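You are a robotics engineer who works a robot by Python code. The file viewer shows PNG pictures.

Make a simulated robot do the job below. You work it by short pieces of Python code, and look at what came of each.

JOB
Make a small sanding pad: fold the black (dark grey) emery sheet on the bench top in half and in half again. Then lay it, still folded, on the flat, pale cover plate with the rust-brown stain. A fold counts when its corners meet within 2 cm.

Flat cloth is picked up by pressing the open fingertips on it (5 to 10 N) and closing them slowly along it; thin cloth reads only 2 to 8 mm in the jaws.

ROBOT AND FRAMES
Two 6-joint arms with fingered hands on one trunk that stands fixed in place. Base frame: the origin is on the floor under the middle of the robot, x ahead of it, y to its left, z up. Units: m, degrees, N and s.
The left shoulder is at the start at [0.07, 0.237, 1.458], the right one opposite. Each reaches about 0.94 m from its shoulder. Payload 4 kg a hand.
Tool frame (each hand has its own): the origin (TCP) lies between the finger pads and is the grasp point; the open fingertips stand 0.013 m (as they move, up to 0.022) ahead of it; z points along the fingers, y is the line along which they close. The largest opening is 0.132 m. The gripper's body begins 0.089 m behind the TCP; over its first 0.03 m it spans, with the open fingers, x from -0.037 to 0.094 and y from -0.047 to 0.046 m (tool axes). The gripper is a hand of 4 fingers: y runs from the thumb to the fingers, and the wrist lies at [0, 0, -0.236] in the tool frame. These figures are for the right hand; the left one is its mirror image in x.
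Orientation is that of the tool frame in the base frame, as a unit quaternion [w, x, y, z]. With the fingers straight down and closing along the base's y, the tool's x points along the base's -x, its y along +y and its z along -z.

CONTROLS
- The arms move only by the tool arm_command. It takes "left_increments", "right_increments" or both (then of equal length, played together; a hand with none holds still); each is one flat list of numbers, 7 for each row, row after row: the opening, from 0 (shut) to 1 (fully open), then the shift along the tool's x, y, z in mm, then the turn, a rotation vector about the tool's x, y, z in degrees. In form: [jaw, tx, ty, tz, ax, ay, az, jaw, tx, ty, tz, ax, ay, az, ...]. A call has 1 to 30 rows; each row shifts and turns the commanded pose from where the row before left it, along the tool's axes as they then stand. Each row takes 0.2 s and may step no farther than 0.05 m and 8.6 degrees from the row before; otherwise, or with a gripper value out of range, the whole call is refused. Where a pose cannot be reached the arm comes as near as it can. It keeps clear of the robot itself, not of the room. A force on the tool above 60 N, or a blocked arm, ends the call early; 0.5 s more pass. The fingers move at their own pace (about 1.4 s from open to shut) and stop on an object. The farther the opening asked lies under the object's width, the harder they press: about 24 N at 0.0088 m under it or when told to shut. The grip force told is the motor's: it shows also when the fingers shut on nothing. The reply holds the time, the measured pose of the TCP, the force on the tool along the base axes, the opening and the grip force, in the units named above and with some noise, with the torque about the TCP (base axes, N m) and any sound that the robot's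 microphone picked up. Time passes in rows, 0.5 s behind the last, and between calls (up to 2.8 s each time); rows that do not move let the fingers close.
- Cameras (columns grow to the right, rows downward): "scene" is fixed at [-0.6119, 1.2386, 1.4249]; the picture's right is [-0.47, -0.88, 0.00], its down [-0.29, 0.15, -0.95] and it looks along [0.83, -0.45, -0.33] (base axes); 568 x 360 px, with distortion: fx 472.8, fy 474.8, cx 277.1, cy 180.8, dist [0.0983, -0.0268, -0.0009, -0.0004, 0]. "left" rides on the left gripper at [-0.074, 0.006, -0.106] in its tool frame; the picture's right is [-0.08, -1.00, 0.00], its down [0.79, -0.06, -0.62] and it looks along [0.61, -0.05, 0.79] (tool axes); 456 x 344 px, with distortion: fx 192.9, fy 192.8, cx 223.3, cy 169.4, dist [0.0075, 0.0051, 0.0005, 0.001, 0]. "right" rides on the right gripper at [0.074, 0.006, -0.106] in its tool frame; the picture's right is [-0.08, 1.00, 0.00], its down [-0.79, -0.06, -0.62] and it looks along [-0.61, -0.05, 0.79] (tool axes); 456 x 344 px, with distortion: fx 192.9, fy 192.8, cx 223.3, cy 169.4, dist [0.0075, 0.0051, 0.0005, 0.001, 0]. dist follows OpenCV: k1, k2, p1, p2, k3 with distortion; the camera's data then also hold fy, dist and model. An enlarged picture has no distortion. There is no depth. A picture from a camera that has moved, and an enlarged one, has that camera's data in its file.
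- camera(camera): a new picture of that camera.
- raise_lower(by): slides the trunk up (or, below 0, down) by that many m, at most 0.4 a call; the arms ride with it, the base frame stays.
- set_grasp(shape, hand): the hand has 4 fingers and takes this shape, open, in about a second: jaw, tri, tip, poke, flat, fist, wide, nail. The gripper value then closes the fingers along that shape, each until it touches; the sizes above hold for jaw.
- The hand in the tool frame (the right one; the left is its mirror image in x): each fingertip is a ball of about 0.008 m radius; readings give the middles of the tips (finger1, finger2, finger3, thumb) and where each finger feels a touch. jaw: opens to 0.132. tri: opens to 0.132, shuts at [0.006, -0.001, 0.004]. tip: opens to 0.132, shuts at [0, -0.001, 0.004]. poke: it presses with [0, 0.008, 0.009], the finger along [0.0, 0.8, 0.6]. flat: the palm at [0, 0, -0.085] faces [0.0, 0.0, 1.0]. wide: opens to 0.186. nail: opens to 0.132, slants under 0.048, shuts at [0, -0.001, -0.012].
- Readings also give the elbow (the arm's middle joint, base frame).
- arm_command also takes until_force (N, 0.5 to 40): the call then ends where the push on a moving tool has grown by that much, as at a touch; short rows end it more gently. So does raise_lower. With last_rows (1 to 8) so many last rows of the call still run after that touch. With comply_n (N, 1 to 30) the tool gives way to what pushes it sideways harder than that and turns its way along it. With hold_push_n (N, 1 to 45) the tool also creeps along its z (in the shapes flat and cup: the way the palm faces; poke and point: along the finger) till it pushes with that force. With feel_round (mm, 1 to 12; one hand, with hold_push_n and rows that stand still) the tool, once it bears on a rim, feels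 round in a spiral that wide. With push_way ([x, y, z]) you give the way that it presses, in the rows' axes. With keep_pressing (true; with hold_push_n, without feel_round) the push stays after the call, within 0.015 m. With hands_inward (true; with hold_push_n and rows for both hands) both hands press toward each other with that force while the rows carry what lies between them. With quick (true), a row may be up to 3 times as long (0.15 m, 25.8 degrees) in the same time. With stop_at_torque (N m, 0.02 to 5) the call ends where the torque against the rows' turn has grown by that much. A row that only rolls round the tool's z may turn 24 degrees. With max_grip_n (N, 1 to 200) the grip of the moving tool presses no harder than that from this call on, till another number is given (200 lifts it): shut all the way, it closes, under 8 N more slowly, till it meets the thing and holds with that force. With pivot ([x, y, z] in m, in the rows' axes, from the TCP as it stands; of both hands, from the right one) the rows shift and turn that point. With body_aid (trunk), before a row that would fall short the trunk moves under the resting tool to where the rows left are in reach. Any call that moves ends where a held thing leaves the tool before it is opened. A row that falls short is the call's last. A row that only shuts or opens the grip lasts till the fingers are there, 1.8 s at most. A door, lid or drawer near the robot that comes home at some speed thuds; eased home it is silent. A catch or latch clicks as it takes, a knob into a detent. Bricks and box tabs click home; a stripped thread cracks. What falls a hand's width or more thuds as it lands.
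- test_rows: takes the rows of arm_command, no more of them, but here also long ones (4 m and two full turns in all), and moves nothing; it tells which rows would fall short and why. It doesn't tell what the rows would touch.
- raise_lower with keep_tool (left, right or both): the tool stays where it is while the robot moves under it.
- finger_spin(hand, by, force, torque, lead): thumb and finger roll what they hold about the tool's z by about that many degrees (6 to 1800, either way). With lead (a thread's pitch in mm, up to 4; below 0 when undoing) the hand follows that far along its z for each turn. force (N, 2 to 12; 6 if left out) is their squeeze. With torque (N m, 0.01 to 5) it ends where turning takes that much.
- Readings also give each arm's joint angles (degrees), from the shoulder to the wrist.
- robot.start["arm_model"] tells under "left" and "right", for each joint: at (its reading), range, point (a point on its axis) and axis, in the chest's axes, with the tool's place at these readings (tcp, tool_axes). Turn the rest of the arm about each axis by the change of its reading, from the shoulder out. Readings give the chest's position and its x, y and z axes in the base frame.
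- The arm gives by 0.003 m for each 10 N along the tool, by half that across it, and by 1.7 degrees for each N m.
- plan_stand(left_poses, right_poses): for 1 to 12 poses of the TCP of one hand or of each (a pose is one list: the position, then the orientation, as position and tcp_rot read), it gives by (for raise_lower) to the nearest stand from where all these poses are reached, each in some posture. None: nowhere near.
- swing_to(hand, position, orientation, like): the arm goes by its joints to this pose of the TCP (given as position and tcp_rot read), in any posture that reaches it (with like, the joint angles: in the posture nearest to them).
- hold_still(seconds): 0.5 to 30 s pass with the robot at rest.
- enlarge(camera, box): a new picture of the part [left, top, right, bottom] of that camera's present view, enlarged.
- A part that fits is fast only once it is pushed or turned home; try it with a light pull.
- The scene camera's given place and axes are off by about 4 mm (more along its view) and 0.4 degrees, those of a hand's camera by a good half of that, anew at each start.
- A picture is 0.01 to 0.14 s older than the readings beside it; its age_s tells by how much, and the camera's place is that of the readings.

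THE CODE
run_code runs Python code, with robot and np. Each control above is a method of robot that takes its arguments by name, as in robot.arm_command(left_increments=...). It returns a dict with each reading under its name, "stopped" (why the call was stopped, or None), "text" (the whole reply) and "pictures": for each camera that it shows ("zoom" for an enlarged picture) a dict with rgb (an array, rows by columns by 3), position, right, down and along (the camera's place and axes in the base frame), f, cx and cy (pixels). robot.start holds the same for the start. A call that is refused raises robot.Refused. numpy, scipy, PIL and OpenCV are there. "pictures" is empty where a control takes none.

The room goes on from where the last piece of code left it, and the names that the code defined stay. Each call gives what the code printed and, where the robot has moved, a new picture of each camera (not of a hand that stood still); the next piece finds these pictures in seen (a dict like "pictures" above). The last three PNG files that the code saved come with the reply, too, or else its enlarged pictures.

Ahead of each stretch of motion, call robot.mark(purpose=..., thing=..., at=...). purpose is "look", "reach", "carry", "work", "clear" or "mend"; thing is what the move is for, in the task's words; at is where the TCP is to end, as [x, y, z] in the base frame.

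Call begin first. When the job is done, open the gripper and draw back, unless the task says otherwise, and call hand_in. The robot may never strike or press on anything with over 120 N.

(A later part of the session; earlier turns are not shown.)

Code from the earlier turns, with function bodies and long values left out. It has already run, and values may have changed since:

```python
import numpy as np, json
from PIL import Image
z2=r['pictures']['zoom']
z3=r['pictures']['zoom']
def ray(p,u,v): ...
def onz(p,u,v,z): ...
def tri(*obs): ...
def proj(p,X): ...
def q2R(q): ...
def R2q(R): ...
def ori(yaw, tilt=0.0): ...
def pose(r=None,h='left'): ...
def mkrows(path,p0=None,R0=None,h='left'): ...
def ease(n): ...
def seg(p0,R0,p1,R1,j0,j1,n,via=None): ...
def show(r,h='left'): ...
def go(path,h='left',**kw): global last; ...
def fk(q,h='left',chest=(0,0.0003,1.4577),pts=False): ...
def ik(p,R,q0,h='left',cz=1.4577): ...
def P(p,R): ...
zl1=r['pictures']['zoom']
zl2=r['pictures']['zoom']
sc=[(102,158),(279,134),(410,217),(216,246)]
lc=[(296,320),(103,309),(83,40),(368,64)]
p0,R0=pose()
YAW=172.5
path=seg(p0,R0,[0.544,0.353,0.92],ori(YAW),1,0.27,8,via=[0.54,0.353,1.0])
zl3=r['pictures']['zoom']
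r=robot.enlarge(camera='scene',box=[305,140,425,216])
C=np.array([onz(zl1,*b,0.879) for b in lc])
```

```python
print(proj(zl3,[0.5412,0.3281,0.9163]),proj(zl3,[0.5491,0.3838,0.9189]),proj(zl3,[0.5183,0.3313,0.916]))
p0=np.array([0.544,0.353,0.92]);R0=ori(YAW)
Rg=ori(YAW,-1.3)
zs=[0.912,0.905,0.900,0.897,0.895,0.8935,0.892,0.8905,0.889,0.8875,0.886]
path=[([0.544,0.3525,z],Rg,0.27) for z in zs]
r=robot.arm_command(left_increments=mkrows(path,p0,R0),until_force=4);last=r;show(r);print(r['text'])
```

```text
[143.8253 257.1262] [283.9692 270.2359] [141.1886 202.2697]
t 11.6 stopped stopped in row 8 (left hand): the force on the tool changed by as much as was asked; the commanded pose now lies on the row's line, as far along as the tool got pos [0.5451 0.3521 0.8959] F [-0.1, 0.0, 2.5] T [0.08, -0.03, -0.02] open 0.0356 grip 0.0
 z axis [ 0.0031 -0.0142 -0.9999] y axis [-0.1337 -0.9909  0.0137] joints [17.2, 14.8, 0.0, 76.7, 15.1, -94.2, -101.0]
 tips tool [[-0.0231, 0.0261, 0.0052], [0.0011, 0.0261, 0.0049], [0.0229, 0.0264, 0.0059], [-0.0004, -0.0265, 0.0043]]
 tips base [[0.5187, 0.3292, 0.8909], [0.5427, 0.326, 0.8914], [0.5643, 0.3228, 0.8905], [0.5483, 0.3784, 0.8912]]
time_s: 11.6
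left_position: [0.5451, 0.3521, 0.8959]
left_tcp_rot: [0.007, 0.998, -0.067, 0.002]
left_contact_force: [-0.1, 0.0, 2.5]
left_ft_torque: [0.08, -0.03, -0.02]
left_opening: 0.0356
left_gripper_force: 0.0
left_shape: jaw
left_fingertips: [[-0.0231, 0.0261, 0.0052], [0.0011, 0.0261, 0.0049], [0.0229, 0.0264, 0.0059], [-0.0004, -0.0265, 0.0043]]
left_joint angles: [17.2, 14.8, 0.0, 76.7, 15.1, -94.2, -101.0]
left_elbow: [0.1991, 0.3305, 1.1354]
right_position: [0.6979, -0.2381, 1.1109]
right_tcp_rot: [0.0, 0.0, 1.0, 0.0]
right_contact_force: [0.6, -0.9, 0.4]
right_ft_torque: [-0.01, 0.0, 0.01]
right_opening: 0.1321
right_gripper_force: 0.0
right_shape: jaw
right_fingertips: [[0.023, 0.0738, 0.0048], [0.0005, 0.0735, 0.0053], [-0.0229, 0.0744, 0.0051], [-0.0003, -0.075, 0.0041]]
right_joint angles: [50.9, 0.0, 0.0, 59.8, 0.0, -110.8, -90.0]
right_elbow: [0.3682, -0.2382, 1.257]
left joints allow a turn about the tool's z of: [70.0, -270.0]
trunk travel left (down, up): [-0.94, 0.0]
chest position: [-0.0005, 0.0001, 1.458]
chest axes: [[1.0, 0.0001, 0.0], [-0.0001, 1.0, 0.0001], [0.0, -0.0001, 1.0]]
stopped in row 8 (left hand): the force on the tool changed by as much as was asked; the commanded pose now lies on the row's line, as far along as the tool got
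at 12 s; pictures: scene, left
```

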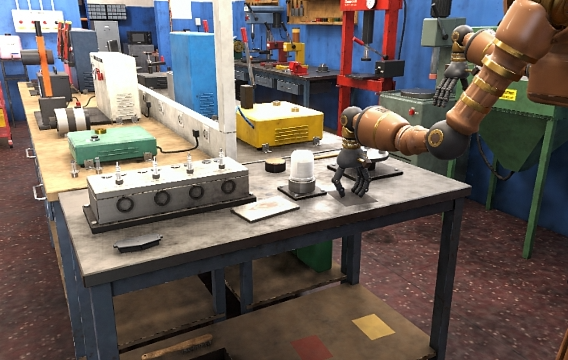

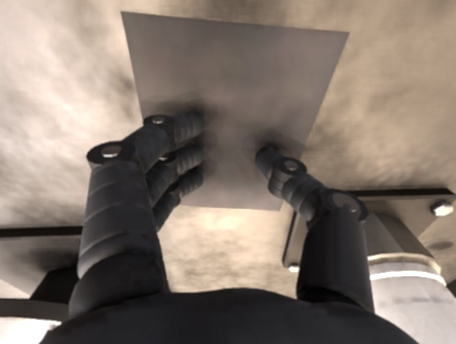

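```python
L3=seen['left']
r=robot.enlarge(camera='left',box=[90,0,390,226]); zl4=r['pictures']['zoom']
r=robot.enlarge(camera='scene',box=[310,160,405,220]); 
print({a:b for a,b in zl4.items() if a!='rgb'})
print(tri((zl1,83,40),(zl3,64,22),(L3,121.5,12)),tri((zl1,368,64),(zl3,383,52),(L3,349,32.5)))
p,R=pose()
for z in (0.879,0.881):
    a=onz(L3,121.5,12,z);b=onz(L3,349,32.5,z);c=onz(L3,280,210,z)
    print(a,b,c,np.linalg.norm(a-b),'tool',R.inv().apply(a-p),R.inv().apply(b-p),R.inv().apply(c-p))
for t in last['left_fingertips']: print(proj(zl4,p+R.apply(t)))
```

```text
{'position': array([0.4714, 0.3595, 1.0011]), 'right': array([ 0.0572,  0.9983, -0.0141]), 'down': array([ 0.7845, -0.0362,  0.6191]), 'along': array([ 0.6175, -0.0465, -0.7851]), 'f': 295.6, 'cx': 203.4, 'cy': 258.9, 'age_s': 0.099}
(array([0.4669, 0.3071, 0.8781]), [np.float64(0.0010291615186368867), np.float64(0.0006310151489803922), np.float64(0.00047210567681948415)]) (array([0.4814, 0.4199, 0.8817]), [np.float64(0.00039240358208167636), np.float64(0.00040375224668322247), np.float64(5.380647960264576e-05)])
[0.4669 0.3079 0.879 ] [0.4817 0.4212 0.879 ] [0.6194 0.4037 0.879 ] 0.11422951418722996 tool [-0.0717  0.054   0.0173] [-0.0722 -0.0602  0.0157] [ 0.0667 -0.0613  0.0164]
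[0.467  0.3088 0.881 ] [0.4815 0.4202 0.881 ] [0.617 0.403 0.881] 0.1123584328737618 tool [-0.0717  0.0532  0.0153] [-0.0722 -0.0592  0.0137] [ 0.0644 -0.0602  0.0144]
[137.9336 183.2608]
[141.0339 234.7163]
[143.0912 270.4626]
[258.5091 240.2005]
at 12 s; pictures: 025_zoom.png, 026_zoom.png
```

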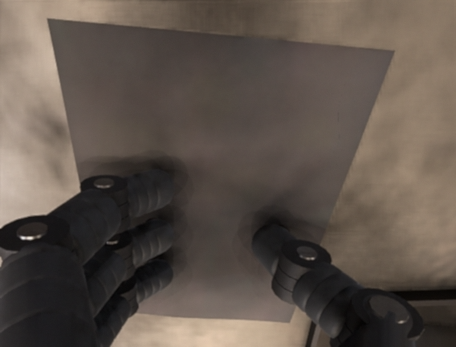

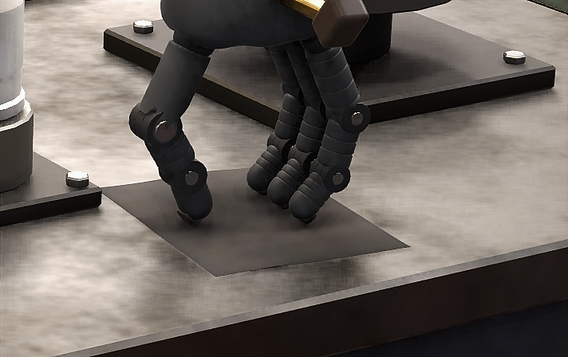

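```python
robot.mark(purpose='work',thing='emery sheet: first fold',at=[0.545,0.352,0.894])
r=robot.arm_command(left_increments=[0.27,0,0,0,0.6,0,0, 0.27,0,0,0,0.6,0,0]+[0.27,0,0,0,0,0,0]*3,hold_push_n=7);last=r;show(r);print(r['text'][-600:])
```

```text
t 12.9 stopped None pos [0.5443 0.3517 0.8949] F [0.6, 0.2, 7.0] T [-0.12, 0.02, 0.02] open 0.0354 grip 0.0
 z axis [ 0.0017 -0.0041 -1.    ] y axis [-0.1337 -0.991   0.0039] joints [17.3, 14.4, 0.0, 76.6, 14.0, -94.3, -101.0]
 tips tool [[-0.0231, 0.0261, 0.0052], [0.0011, 0.0261, 0.0049], [0.0229, 0.0264, 0.0059], [-0.0004, -0.0282, 0.0036]]
 tips base [[0.5179, 0.3289, 0.8897], [0.5419, 0.3257, 0.8901], [0.5635, 0.3225, 0.8892], [0.5477, 0.3797, 0.8912]]
  left_mean force [-0.05, 0.26, 6.56]
  right_mean force [-0.23, 0.06, -0.06]
 0.0]
right_mean force: [-0.23, 0.06, -0.06]
right_ft_torque: [0.0, -0.02, -0.01]
right_opening: 0.1321
right_gripper_force: 0.1
right_shape: jaw
right_fingertips: [[0.023, 0.0738, 0.0048], [0.0005, 0.0735, 0.0053], [-0.0229, 0.0744, 0.0051], [-0.0003, -0.075, 0.0041]]
right_joint angles: [50.9, 0.0, 0.0, 59.8, 0.0, -110.7, -90.0]
right_elbow: [0.3682, -0.2382, 1.257]
left joints allow a turn about the tool's z of: [70.0, -270.0]
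trunk travel left (down, up): [-0.94, 0.0]
chest position: [-0.0, -0.0007, 1.458]
chest axes: [[1.0, 0.0001, 0.0003], [-0.0001, 1.0, 0.0004], [-0.0003, -0.0004, 1.0]]
at 13 s; pictures: scene
```

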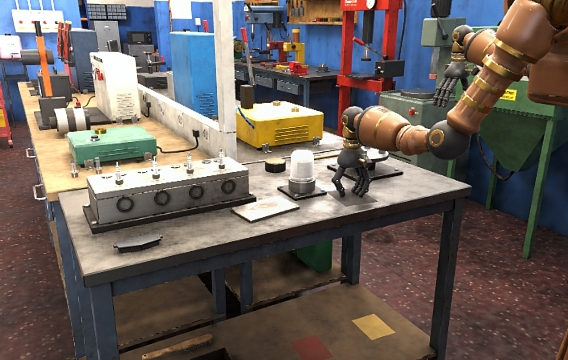

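```python
rows=[]
for i,j in enumerate(np.linspace(0.27,0.12,7)[1:]):
    rows+=[float(j),0,0,0,-0.3 if i<2 else 0,0,0]
r=robot.arm_command(left_increments=rows,hold_push_n=7);last=r;show(r)
def look(lbox=(90,0,390,226),sbox=(310,160,405,220)):
    a=robot.enlarge(camera='left',box=list(lbox))['pictures']['zoom']
    b=robot.enlarge(camera='scene',box=list(sbox))['pictures']['zoom']
    return a,b
a,b=look()
```

```text
t 15.0 stopped None pos [0.5448 0.3519 0.8944] F [-0.2, 0.2, 10.3] T [-0.03, 0.04, 0.04] open 0.0153 grip 0.1
 z axis [-0.0007 -0.01   -1.    ] y axis [-0.1337 -0.991   0.01  ] joints [17.5, 14.5, 0.0, 76.1, 14.5, -94.1, -101.1]
 tips tool [[-0.0222, 0.015, 0.0049], [0.0007, 0.0158, 0.0053], [0.0233, 0.0144, 0.0051], [0.0002, -0.0161, 0.0029]]
 tips base [[0.5208, 0.34, 0.8896], [0.5434, 0.3361, 0.8893], [0.566, 0.3345, 0.8895], [0.5471, 0.3678, 0.8913]]
  left_mean force [-0.2, -0.27, 6.93]
  left_touch [None, None, None, [-0.0012, -0.017, 0.0134]]
  right_mean force [-0.04, 0.06, -0.09]
at 15 s; pictures: scene, left, 030_zoom.png, 031_zoom.png
```

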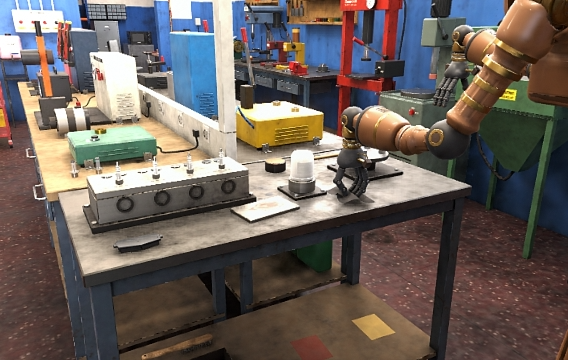

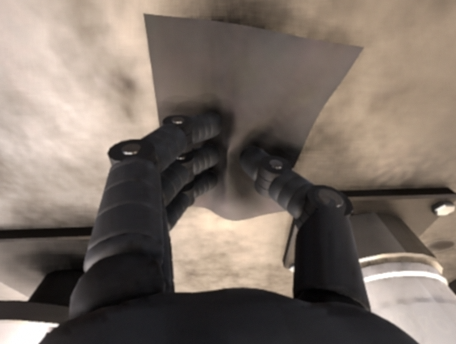

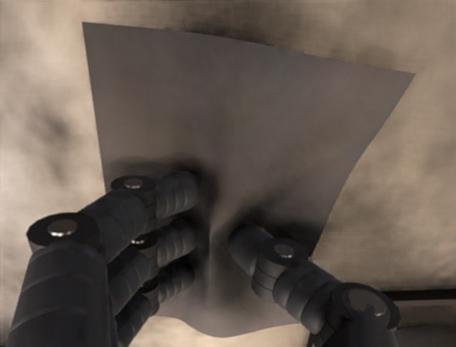

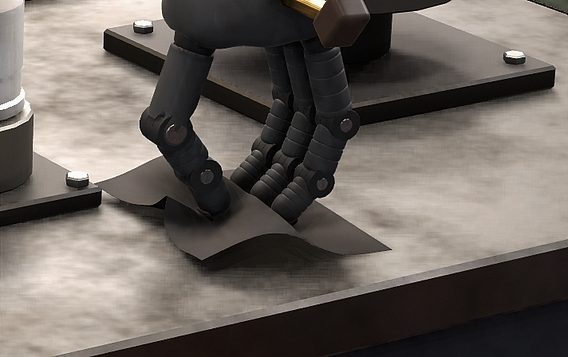

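```python
rows=[]
for j in [0.095,0.07,0.045,0.02,0,0,0]:
    rows+=[float(j),0,0,0,0,0,0]
r=robot.arm_command(left_increments=rows,hold_push_n=7);last=r;show(r)
a,b=look()
```

```text
t 17.1 stopped None pos [0.5449 0.3522 0.8926] F [-0.4, 1.1, 6.5] T [-0.01, 0.01, 0.02] open 0.0063 grip 23.9
 z axis [-0.0027 -0.0098 -0.9999] y axis [-0.1337 -0.991   0.0101] joints [17.5, 14.5, 0.0, 76.0, 14.5, -94.0, -101.2]
 tips tool [[-0.023, 0.0049, 0.0017], [0.0007, 0.0091, 0.004], [0.0232, 0.0055, 0.0021], [0.0005, -0.0071, 0.0012]]
 tips base [[0.5214, 0.3504, 0.891], [0.5444, 0.343, 0.8887], [0.5672, 0.3436, 0.8905], [0.5463, 0.3592, 0.8913]]
  left_mean force [-0.2, -0.4, 5.84]
  left_touch [None, [0.0002, 0.0063, 0.0131], None, None]
  right_mean force [-0.18, -0.06, -0.02]
at 17 s; pictures: scene, left, 034_zoom.png, 035_zoom.png
```

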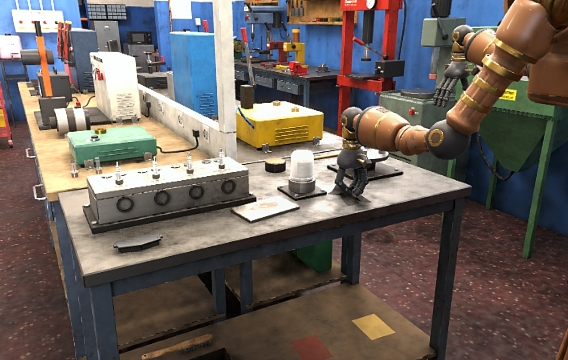

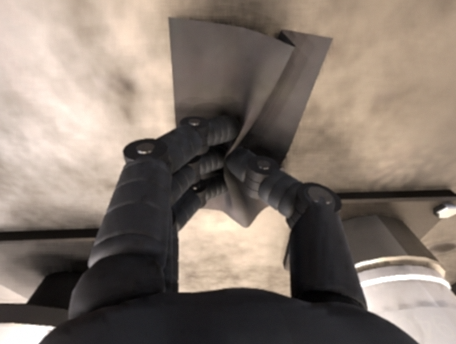

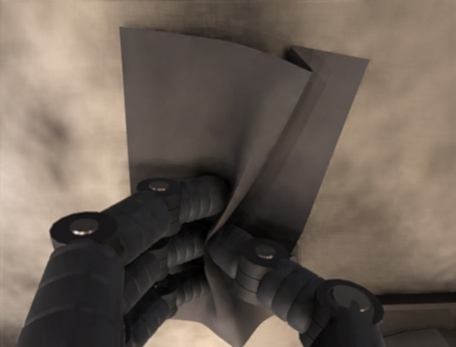

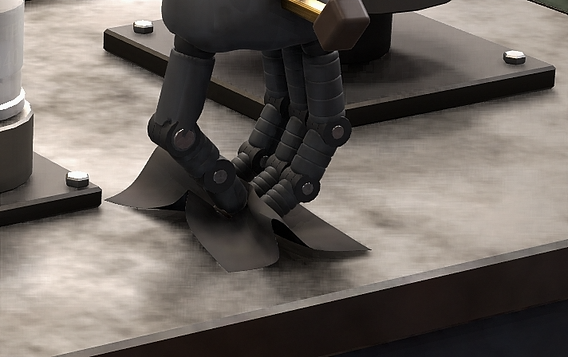

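```python
robot.mark(purpose='work',thing='emery sheet: first fold',at=[0.54,0.352,0.95])
p0,R0=pose()
path=seg(p0,R0,[0.54,0.352,0.95],ori(YAW),0,0,7)
r=go(path)
a,b=look(sbox=(305,150,410,216))
```

```text
t 19.1 stopped None pos [0.5395 0.3505 0.9466] F [0.1, 0.4, 0.7] T [-0.02, 0.0, -0.01] open 0.0046 grip 23.4
 z axis [-0.0022 -0.0039 -1.    ] y axis [-0.1257 -0.9921  0.0041] joints [16.8, 16.3, 0.0, 85.9, 16.2, -102.8, -98.3]
 tips tool [[-0.0233, -0.0001, 0.0009], [0.0002, 0.0104, 0.0046], [0.0226, 0.0001, 0.001], [0.0008, -0.0063, 0.0014]]
 tips base [[0.5164, 0.3535, 0.9457], [0.5384, 0.3401, 0.942], [0.5619, 0.3476, 0.9456], [0.5411, 0.3566, 0.9452]]
at 19 s; pictures: scene, left, 038_zoom.png, 039_zoom.png
```

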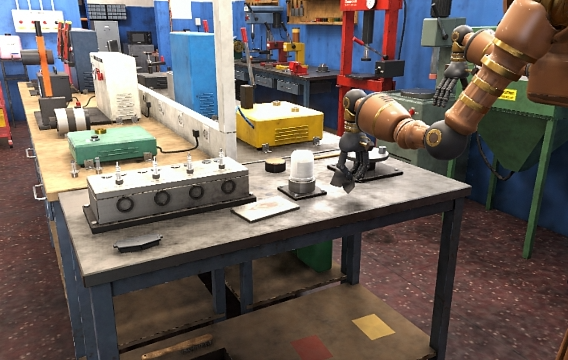

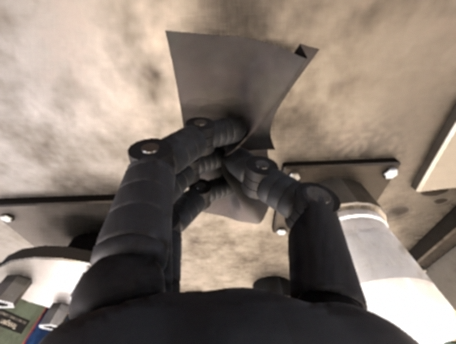

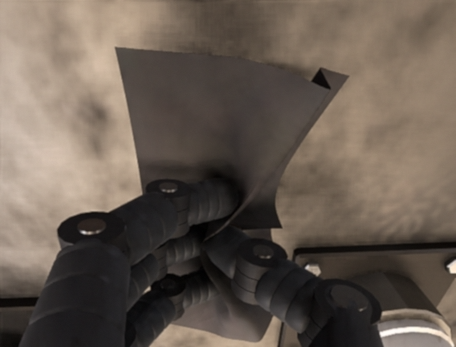

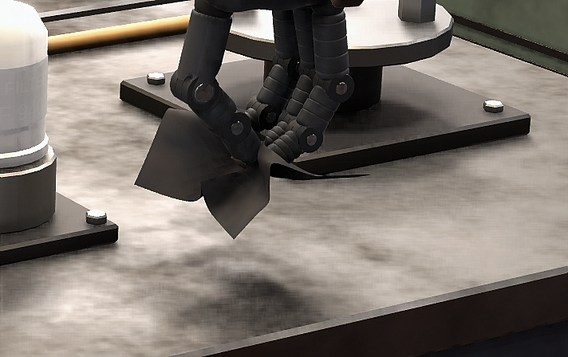

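```python
r=robot.arm_command(left_increments=[0,0,0,0,0,0,0]*2,max_grip_n=5);last=r;show(r)
a,b=look(sbox=(315,160,380,205))
```

```text
t 19.9 stopped None pos [0.5395 0.3501 0.9464] F [-1.0, 0.1, 0.5] T [-0.01, -0.01, 0.0] open 0.0006 grip 6.3
 z axis [-0.0022 -0.0039 -1.    ] y axis [-0.1257 -0.9921  0.0041] joints [16.8, 16.3, 0.0, 85.9, 16.2, -102.8, -98.3]
 tips tool [[-0.023, 0.0033, 0.0035], [-0.0002, 0.0098, 0.0043], [0.0232, 0.0043, 0.0023], [-0.0002, -0.0073, 0.0026]]
 tips base [[0.5163, 0.3497, 0.943], [0.5381, 0.3404, 0.9421], [0.562, 0.3429, 0.9441], [0.5402, 0.3574, 0.9438]]
  left_mean force [-0.24, -0.08, -0.36]
  right_mean force [0.05, -0.12, 0.24]
at 20 s; pictures: scene, left, 042_zoom.png, 043_zoom.png
```

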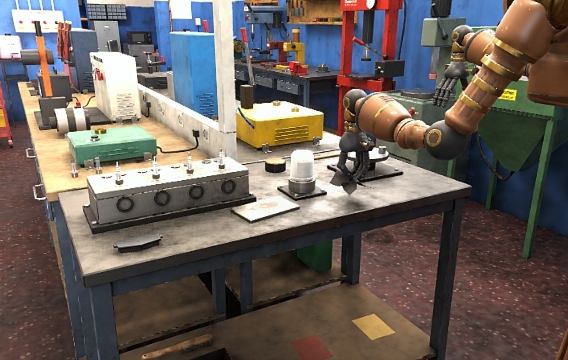

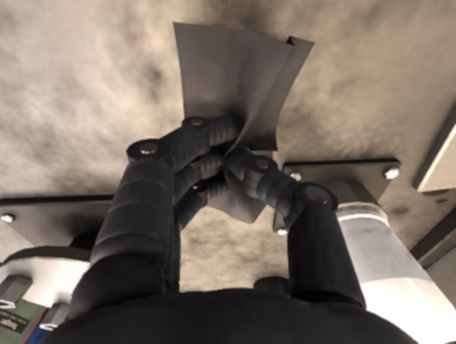

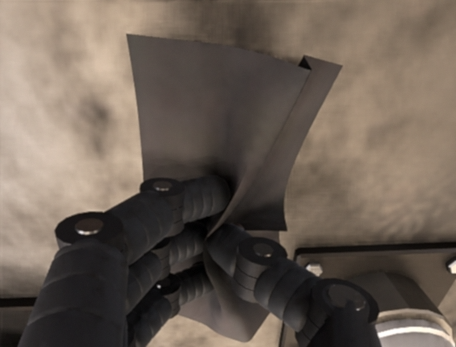

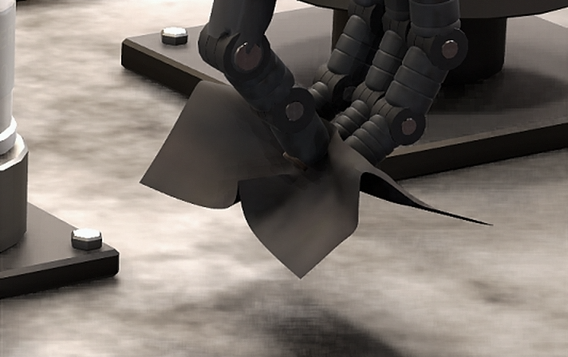

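```python
p,R=pose()
for n,(u,v) in {'near finger-side':((127,34),(493,225)),'near thumb-side':((342,66),(301,278)),'near ridge':((308,68),(360,165)),'near valley':((303,56),(359,228)),'pleat':((286,230),(241,203)),'far ridge':((248,342),(200,82))}.items():
    X,e=tri((a,*u),(b,*v));print(n,X,np.round(e,4),'tool',R.inv().apply(X-p))
Image.fromarray(b['rgb']).resize((1136,714),Image.LANCZOS).point(lambda v:int(255*(v/255)**0.6)).save('b.png')
c=robot.enlarge(camera='left',box=[160,10,330,240])['pictures']['zoom']
Image.fromarray(c['rgb']).resize((c['rgb'].shape[1]*2,c['rgb'].shape[0]*2),Image.LANCZOS).point(lambda v:int(255*(v/255)**0.6)).save('c.png')
```

```text
near finger-side [0.4644 0.3276 0.9253] [0.0016 0.0016] tool [-0.0717  0.0317  0.0213]
near thumb-side [0.4782 0.4082 0.9139] [0.0017 0.0017] tool [-0.068  -0.05    0.0324]
near ridge [0.4749 0.3838 0.9561] [0.0001 0.0001] tool [-0.0684 -0.0253 -0.0097]
near valley [0.4725 0.3869 0.9325] [0.0021 0.0021] tool [-0.0711 -0.0281  0.0139]
pleat [0.5452 0.3912 0.9229] [0.0045 0.0045] tool [ 0.0006 -0.0416  0.0234]
far ridge [0.5982 0.3725 0.9543] [0.0017 0.0017] tool [ 0.0554 -0.0296 -0.0081]
at 20 s; pictures: b.png, c.png
```

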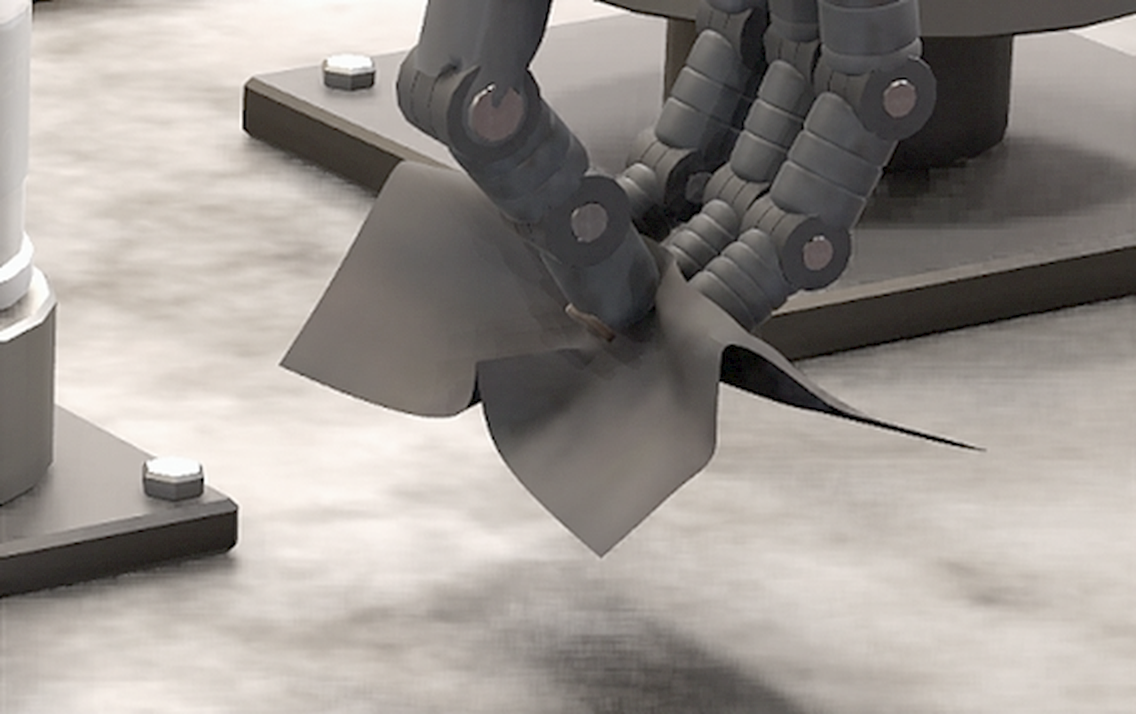

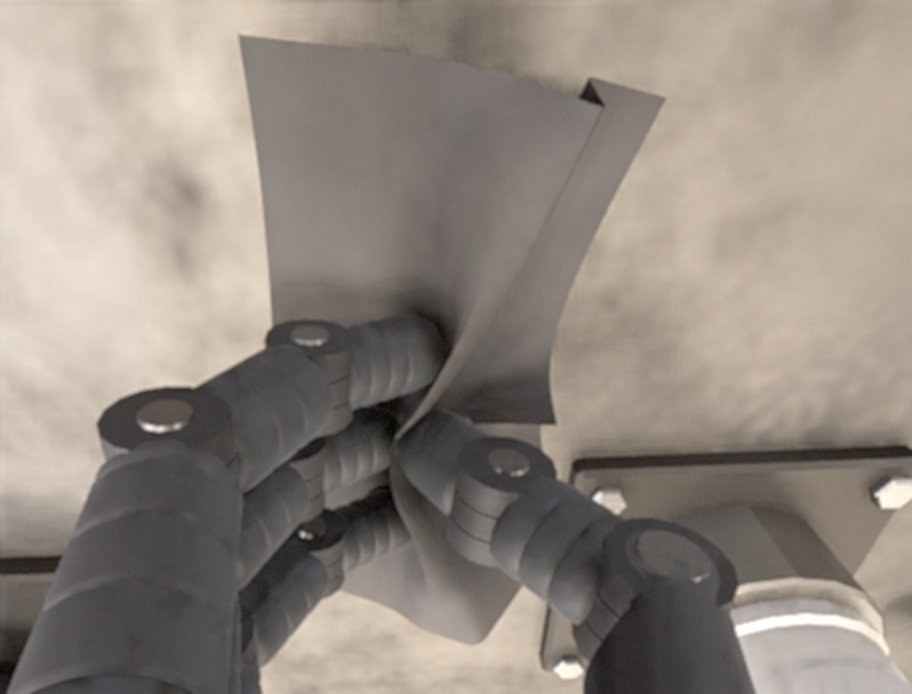

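```python
p0,R0=pose()
path=seg(p0,R0,[0.535,0.37,0.938],ori(YAW,50),0,0,10)
print(robot.test_rows(left_increments=mkrows(path+[([0.53,0.31,0.905],ori(YAW,45),0),([0.53,0.30,0.897],ori(YAW,25),0)]))['text'])
robot.mark(purpose='work',thing='emery sheet: first fold',at=[0.53,0.30,0.897])
r=go(path)
def gam(z,name,s=2,g=0.65):
    im=Image.fromarray(z['rgb']);im.resize((im.width*s,im.height*s),Image.LANCZOS).point(lambda v:int(255*(v/255)**g)).save(name)
a,b=look(lbox=(60,0,400,256),sbox=(305,150,410,216));gam(a,'a.png');gam(b,'b.png')
```

```text
left hand would fall short: row 11, 12 (row 11: the arm would meet the robot's body; short by 0.024 m and 2.0 degrees; another posture of the arm reaches the last pose; with body_aid the robot looks for a place from which the rows are in reach)
left fingertips at the last pose, as now bent (base frame): [[0.507, 0.303, 0.894], [0.529, 0.295, 0.889], [0.552, 0.296, 0.893], [0.531, 0.309, 0.899]]
t 22.3 stopped None pos [0.5364 0.3704 0.9392] F [-1.0, 0.2, -0.5] T [0.03, 0.0, 0.01] open 0.0 grip 4.9
 z axis [ 0.1032  0.7598 -0.6419] y axis [-0.0796 -0.6369 -0.7668] joints [10.9, -5.7, 0.0, 80.5, -55.4, -85.7, -95.1]
 tips tool [[-0.0231, 0.0058, 0.0042], [-0.0001, 0.0103, 0.0064], [0.0235, 0.0045, 0.0032], [-0.0002, -0.0073, 0.0026]]
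 tips base [[0.5135, 0.3729, 0.9319], [0.5361, 0.3687, 0.9272], [0.5597, 0.3669, 0.9338], [0.5371, 0.3771, 0.9431]]
at 22 s; pictures: scene, left, a.png, b.png
```

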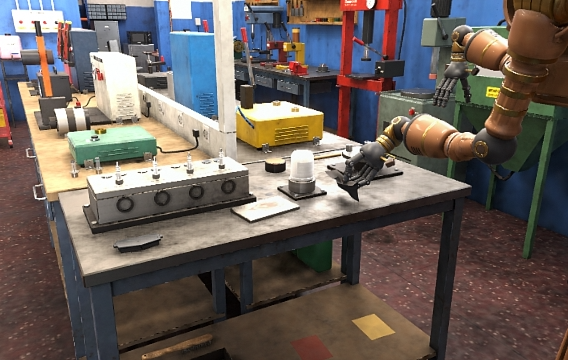

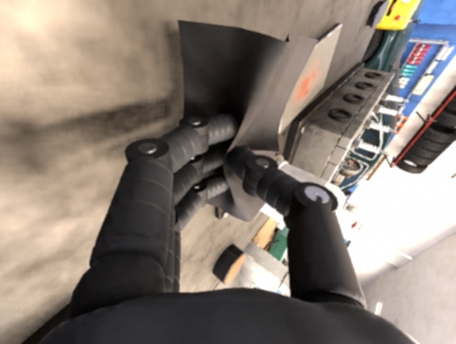

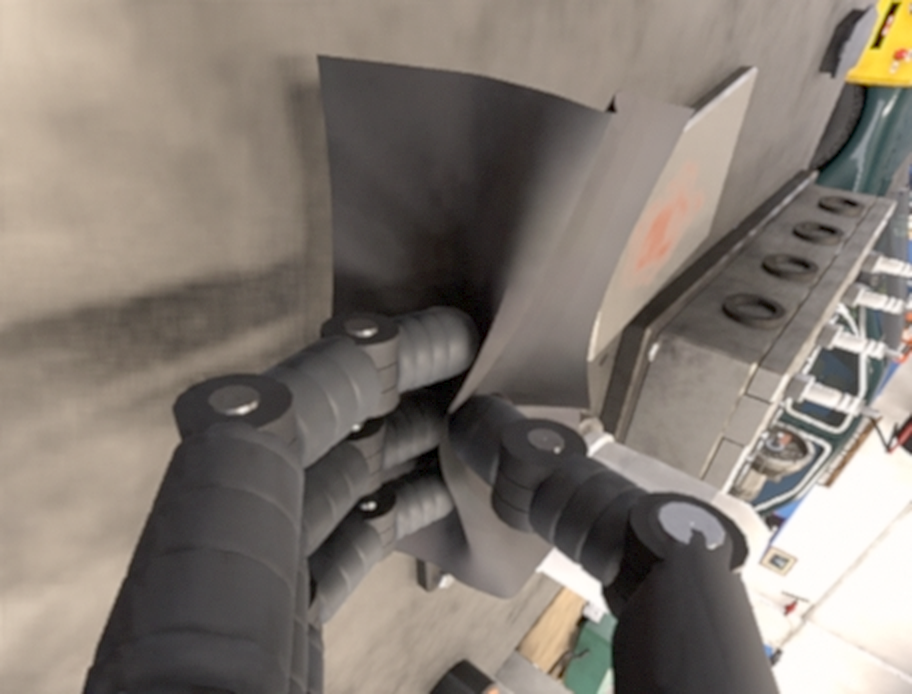

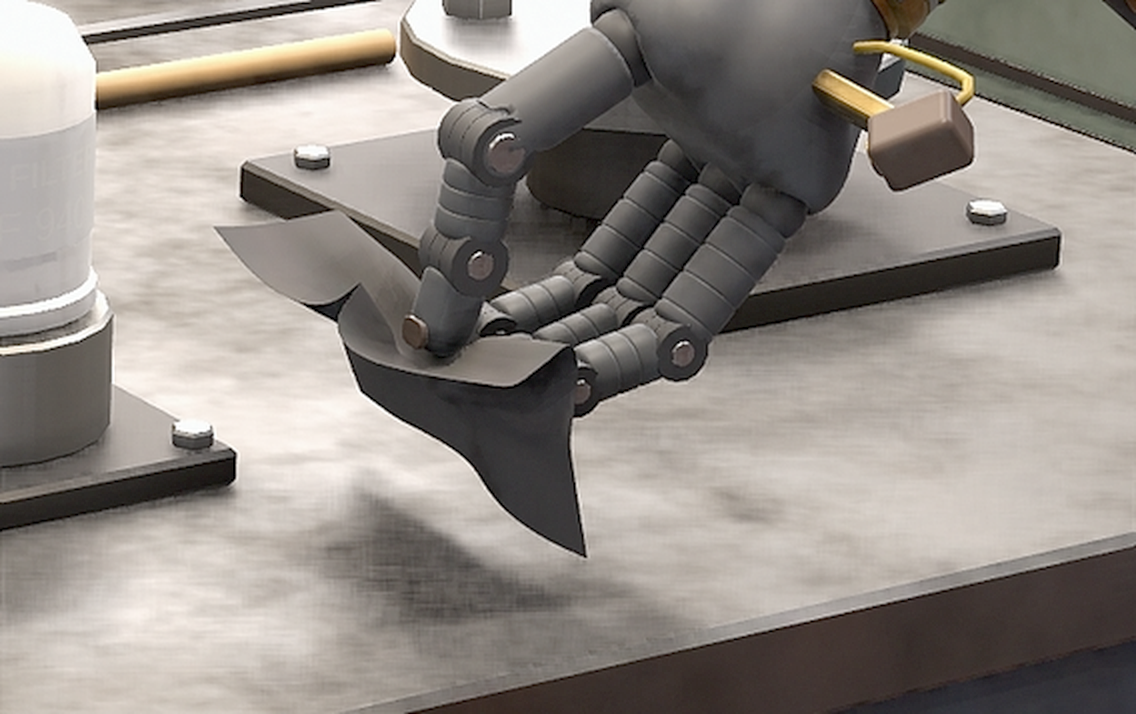

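```python
p,R=pose()
X,e=tri((a,159,28),(b,293,278));print(X,e)
X,e=tri((a,346,55),(b,173,167));print(X,e)
X,e=tri((a,306,55),(b,286,173));print(X,e)
def curve(keys,n):
    # keys: list of (pos, yaw, tilt, jaw); smooth pchip through them
    from scipy.interpolate import PchipInterpolator
    K=np.array([list(k[0])+[k[1],k[2],k[3]] for k in keys],float)
    d=np.linalg.norm(np.diff(K[:,:3],axis=0),axis=1)+0.0008*np.abs(np.diff(K[:,3]))+0.0008*np.abs(np.diff(K[:,4]))+0.05*np.abs(np.diff(K[:,5]))
    t=np.r_[0,np.cumsum(d)]/d.sum()
    f=PchipInterpolator(t,K,axis=0)
    return [(v[:3],ori(v[3],v[4]),float(np.clip(v[5],0,1))) for v in f(np.clip(ease(n),0,1))]
for x,yend,tl in [(0.53,0.32,25),(0.535,0.32,25),(0.535,0.315,15),(0.53,0.33,30)]:
    keys=[(p,YAW,50,0),([x+0.004,0.372,0.922],YAW,50,0),([x+0.002,0.35,0.912],YAW,42,0),([x,yend,0.899],YAW,tl,0)]
    print(x,yend,tl,robot.test_rows(left_increments=mkrows(curve(keys,14)))['text'][:200])
```

```text
[0.4648 0.3825 0.8943] [np.float64(0.00279967879802098), np.float64(0.0027996787980211434)]
[0.482  0.4497 0.958 ] [np.float64(0.006648404845361933), np.float64(0.006648404845361943)]
[0.4679 0.3882 0.9575] [np.float64(0.002549192808510489), np.float64(0.0025491928085104587)]
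0.53 0.32 25 every row is in reach
left fingertips at the last pose, as now bent (base frame): [[0.505, 0.322, 0.893], [0.527, 0.315, 0.889], [0.551, 0.316, 0.893], [0.529, 0.329, 0.9]]
0.535 0.32 25 every row is in reach
left fingertips at the last pose, as now bent (base frame): [[0.51, 0.322, 0.893], [0.532, 0.315, 0.889], [0.556, 0.316, 0.893], [0.534, 0.329, 0.9]]
0.535 0.315 15 every row is in reach
left fingertips at the last pose, as now bent (base frame): [[0.51, 0.316, 0.894], [0.532, 0.308, 0.89], [0.556, 0.31, 0.893], [0.534, 0.324, 0.899]]
0.53 0.33 30 every row is in reach
left fingertips at the last pose, as now bent (base frame): [[0.505, 0.332, 0.893], [0.527, 0.326, 0.888], [0.551, 0.326, 0.893], [0.529, 0.338, 0.9]]
at 22 s; pictures: scene
```

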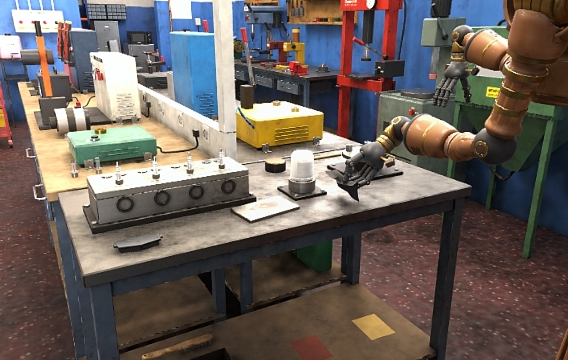

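```python
keys=[(p,YAW,50,0),([0.536,0.369,0.922],YAW,50,0),([0.533,0.348,0.912],YAW,42,0),([0.53,0.32,0.901],YAW,25,0)]
r=go(curve(keys,14))
a,b=look(lbox=(60,0,400,256),sbox=(312,160,407,220));gam(a,'a.png');gam(b,'b.png')
```

```text
t 25.5 stopped None pos [0.5288 0.3221 0.8993] F [0.1, 0.2, 0.5] T [-0.01, 0.03, 0.0] open 0.0 grip 5.1
 z axis [ 0.0538  0.4249 -0.9037] y axis [-0.1209 -0.8955 -0.4283] joints [11.6, -2.1, 0.0, 83.7, -27.3, -91.9, -99.1]
 tips tool [[-0.0231, 0.0058, 0.0042], [-0.0001, 0.0103, 0.0064], [0.0235, 0.0045, 0.0032], [-0.0006, -0.0071, 0.0025]]
 tips base [[0.5054, 0.3217, 0.8931], [0.5278, 0.3156, 0.8891], [0.5517, 0.3163, 0.8944], [0.5292, 0.3296, 0.9001]]
at 25 s; pictures: scene, left, a.png, b.png
```

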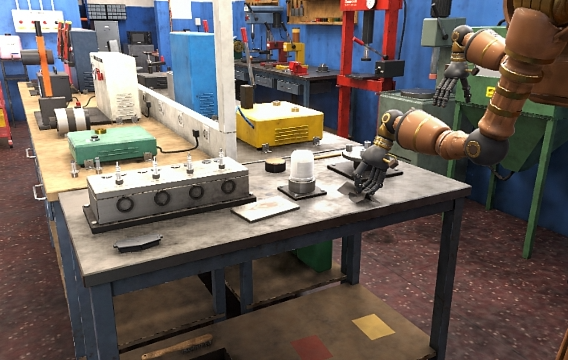

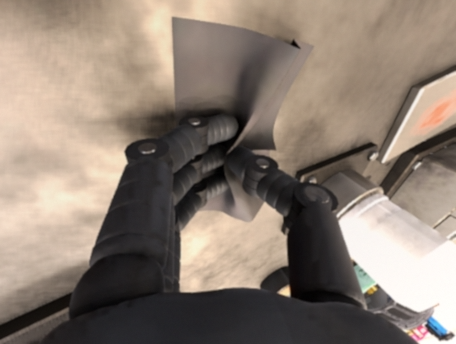

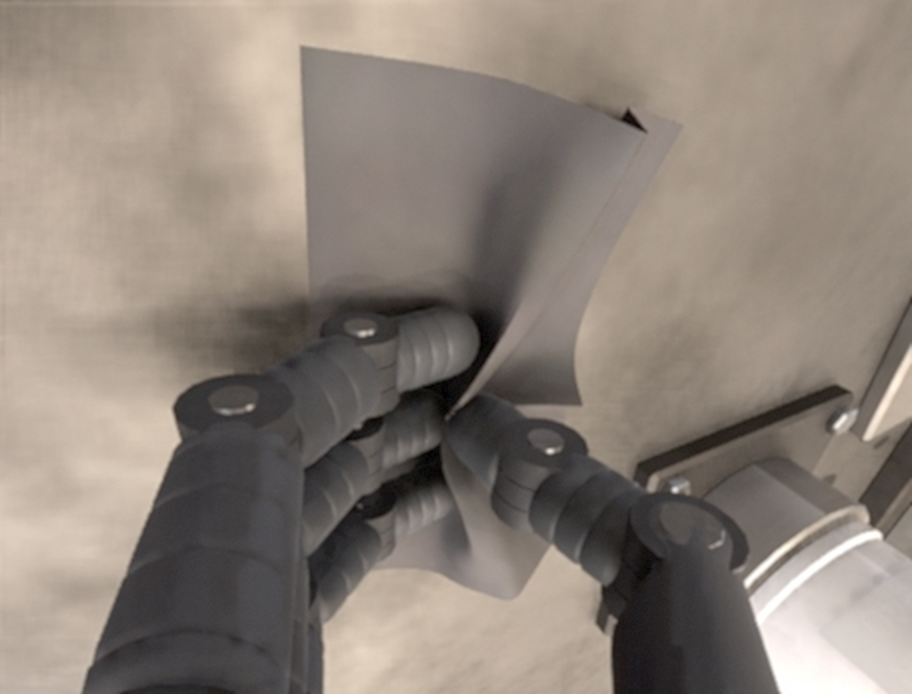

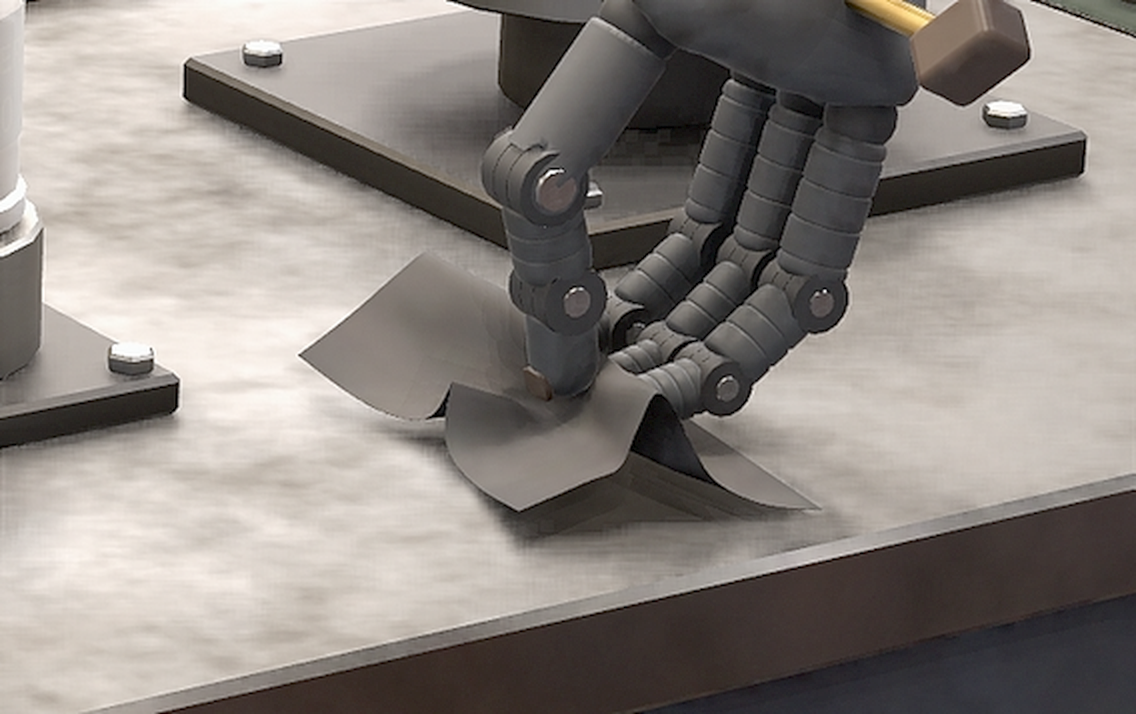

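```python
robot.mark(purpose='mend',thing='emery sheet',at=[0.53,0.325,0.90])
p,R=pose()
keys=[(p,YAW,25,0),([0.53,0.324,0.90],YAW,8,0.0),([0.53,0.325,0.90],YAW,0,0.12)]
r=go(curve(keys,7)+[([0.53,0.325,0.90],ori(YAW),0.12)])
a,b=look(lbox=(60,0,400,256),sbox=(312,160,407,220));gam(a,'a.png');gam(b,'b.png')
```

```text
t 27.2 stopped None pos [0.5295 0.3242 0.9026] F [0.5, 0.4, 0.8] T [0.0, 0.02, 0.03] open 0.0162 grip 0.0
 z axis [-0.0001 -0.002  -1.    ] y axis [-0.1317 -0.9913  0.002 ] joints [14.3, 11.8, 0.0, 82.8, 11.7, -97.2, -99.0]
 tips tool [[-0.0228, 0.0162, 0.005], [-0.0005, 0.0154, 0.005], [0.023, 0.016, 0.0059], [0.0003, -0.0167, 0.003]]
 tips base [[0.5048, 0.3111, 0.8976], [0.527, 0.309, 0.8976], [0.5502, 0.3053, 0.8967], [0.532, 0.3407, 0.8996]]
at 27 s; pictures: scene, left, a.png, b.png
```

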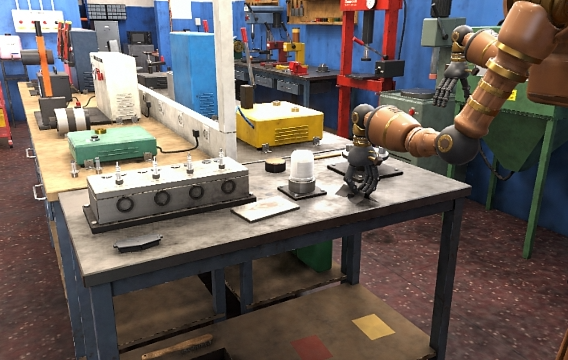

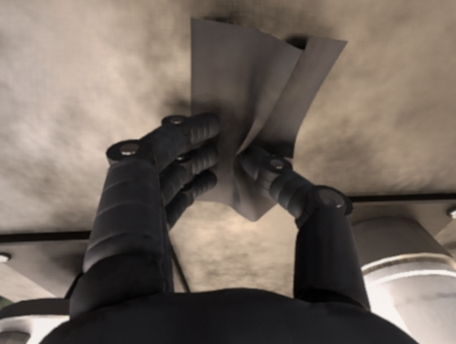

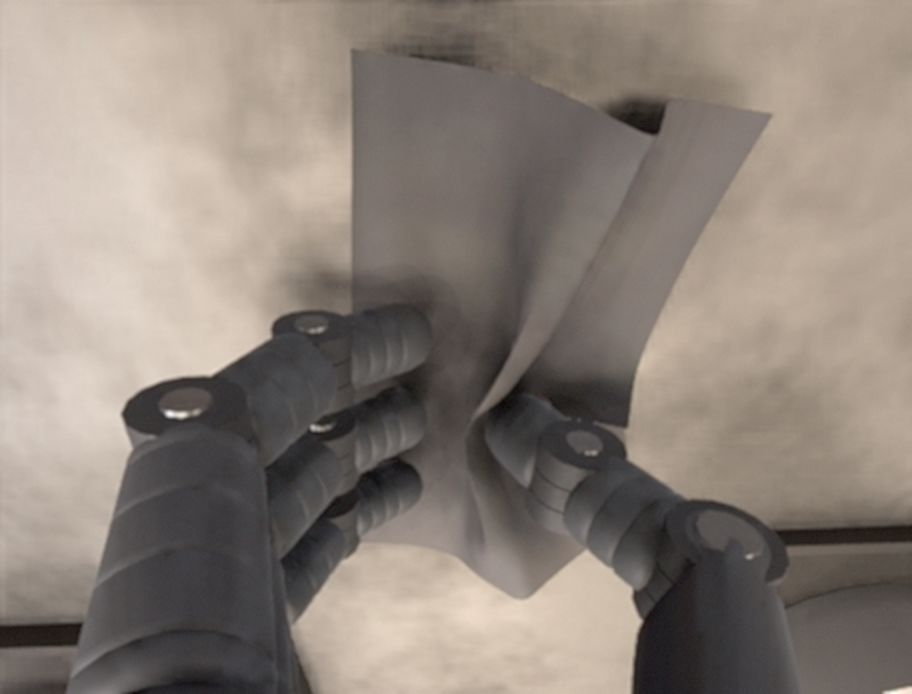

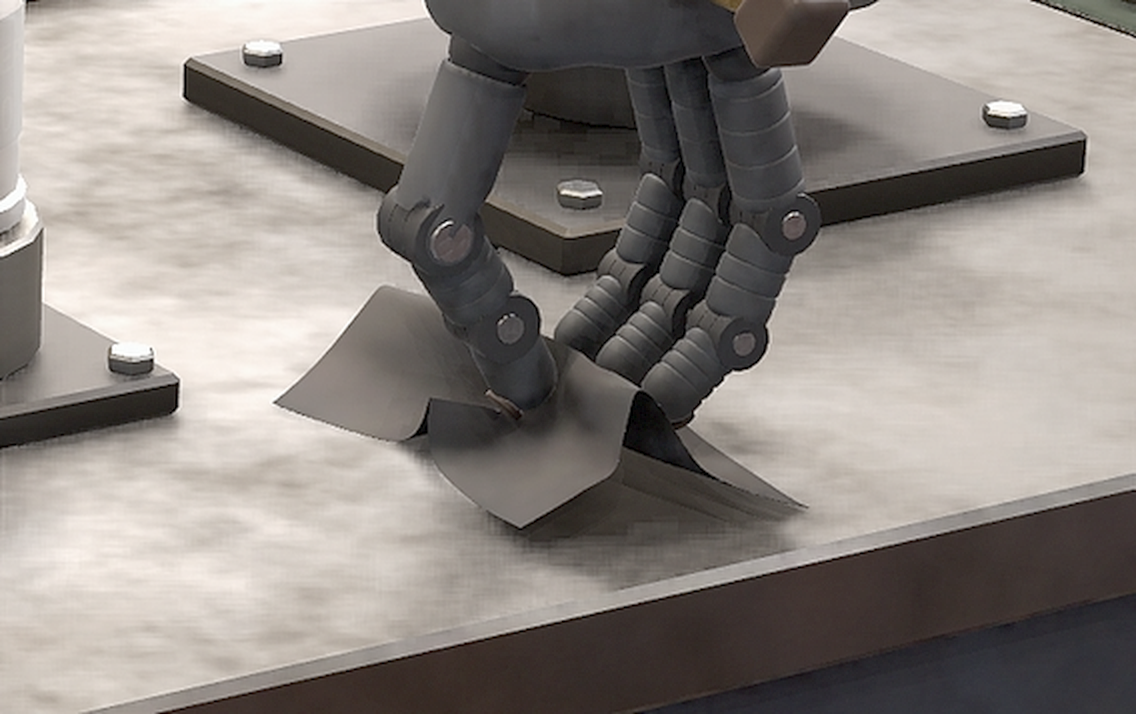

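```python
p,R=pose()
path=seg(p,R,[0.53,0.325,0.925],ori(YAW),0.12,0.45,6)
r=go(path)
a,b=look(lbox=(60,0,400,256),sbox=(312,160,407,220));gam(a,'a.png');gam(b,'b.png')
```

```text
t 28.9 stopped None pos [0.5299 0.3268 0.9236] F [0.3, 0.5, -0.2] T [-0.05, 0.0, -0.01] open 0.0581 grip 0.1
 z axis [-0.0001 -0.002  -1.    ] y axis [-0.1317 -0.9913  0.002 ] joints [14.6, 12.5, 0.0, 86.1, 12.5, -100.7, -98.4]
 tips tool [[-0.0231, 0.0374, 0.0044], [-0.0001, 0.037, 0.0052], [0.0232, 0.0365, 0.0049], [0.0003, -0.0389, 0.0038]]
 tips base [[0.5021, 0.2928, 0.9193], [0.5249, 0.2901, 0.9185], [0.5481, 0.2876, 0.9188], [0.5353, 0.3653, 0.9197]]
at 29 s; pictures: scene, left, a.png, b.png
```

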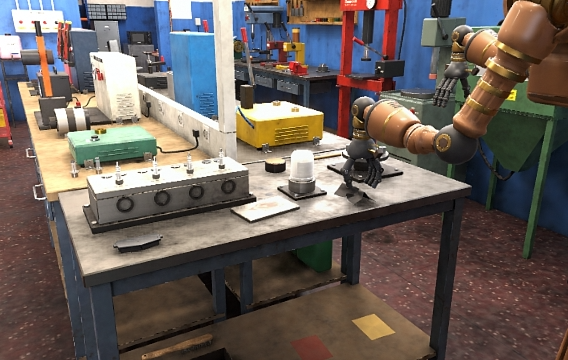

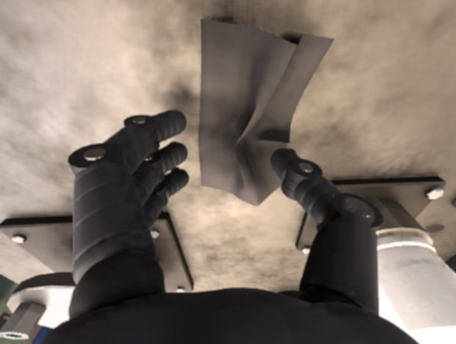

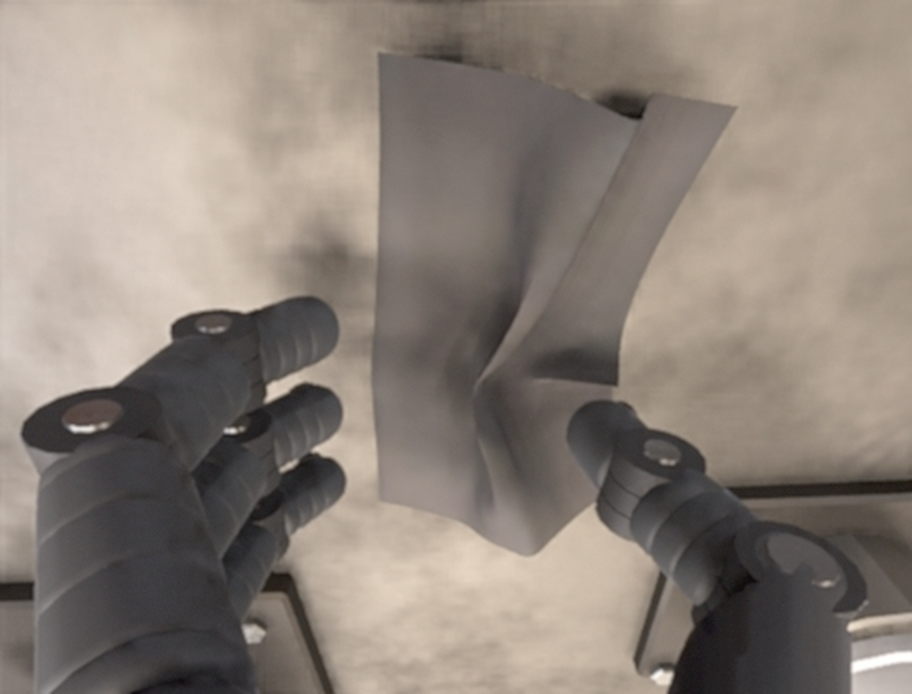

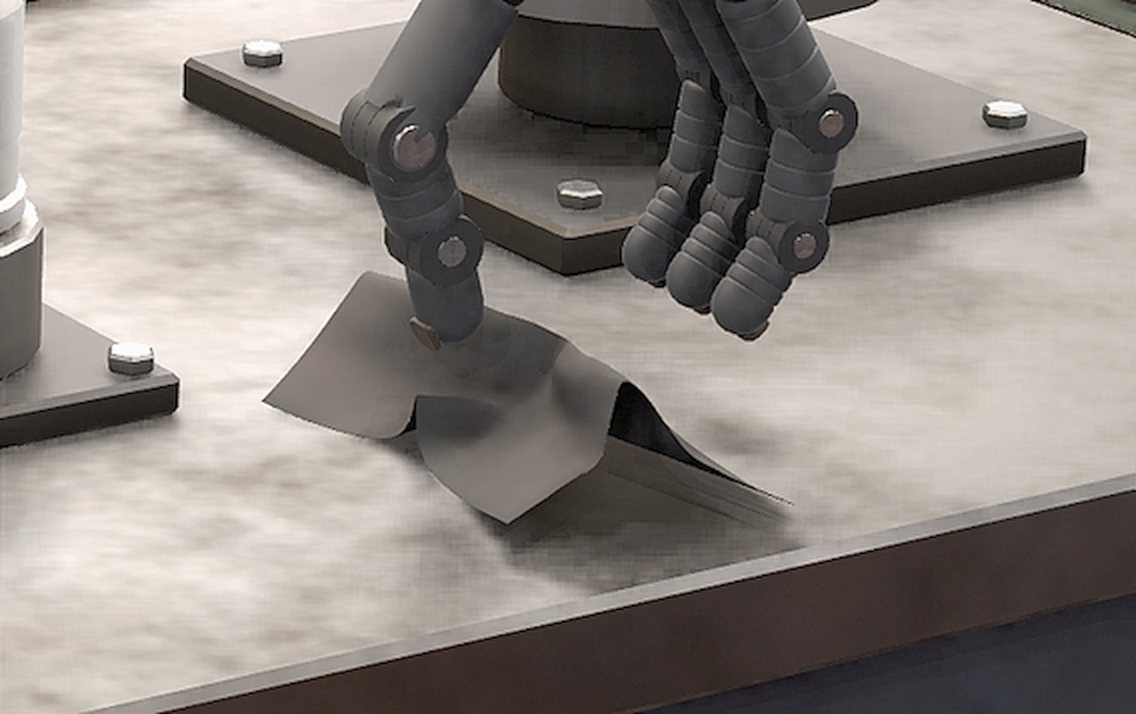

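```python
a0,b0=a,b
r=robot.hold_still(seconds=3);last=r
a,b=look(lbox=(60,0,400,256),sbox=(312,160,407,220))
d=np.abs(b['rgb'].astype(float)-b0['rgb']).mean(2);print(d.mean(),d.max())
Image.fromarray(np.clip(d*5,0,255).astype(np.uint8)).save('d.png');gam(b,'b.png')
for n,(u,v) in {'near R':((379,52),(795,505)),'near L':((737,107),(508,523)),'near ridge':((640,120),(623,381)),'near valley':((652,95),(603,457)),'pleat':((617,386),(416,396)),'far ridge':((530,555),(370,271)),'mid ridge':((476,383),(566,340))}.items():
    X,e=tri((a0,u[0]/2,u[1]/2),(b0,v[0]/2,v[1]/2));print(n,X,np.round(e,4))
```

```text
2.245295301219079 187.33333333333334
near R [0.4559 0.3145 0.8793] [0.0032 0.0032]
near L [0.4703 0.3963 0.8861] [0.0031 0.0031]
near ridge [0.4679 0.364  0.9198] [0.0031 0.0031]
near valley [0.4655 0.3713 0.9011] [0.0034 0.0034]
pleat [0.5367 0.377  0.8962] [0.003 0.003]
far ridge [0.5917 0.3528 0.9111] [0.003 0.003]
mid ridge [0.5273 0.3352 0.9073] [0.0027 0.0027]
at 32 s; pictures: scene, d.png, b.png
```

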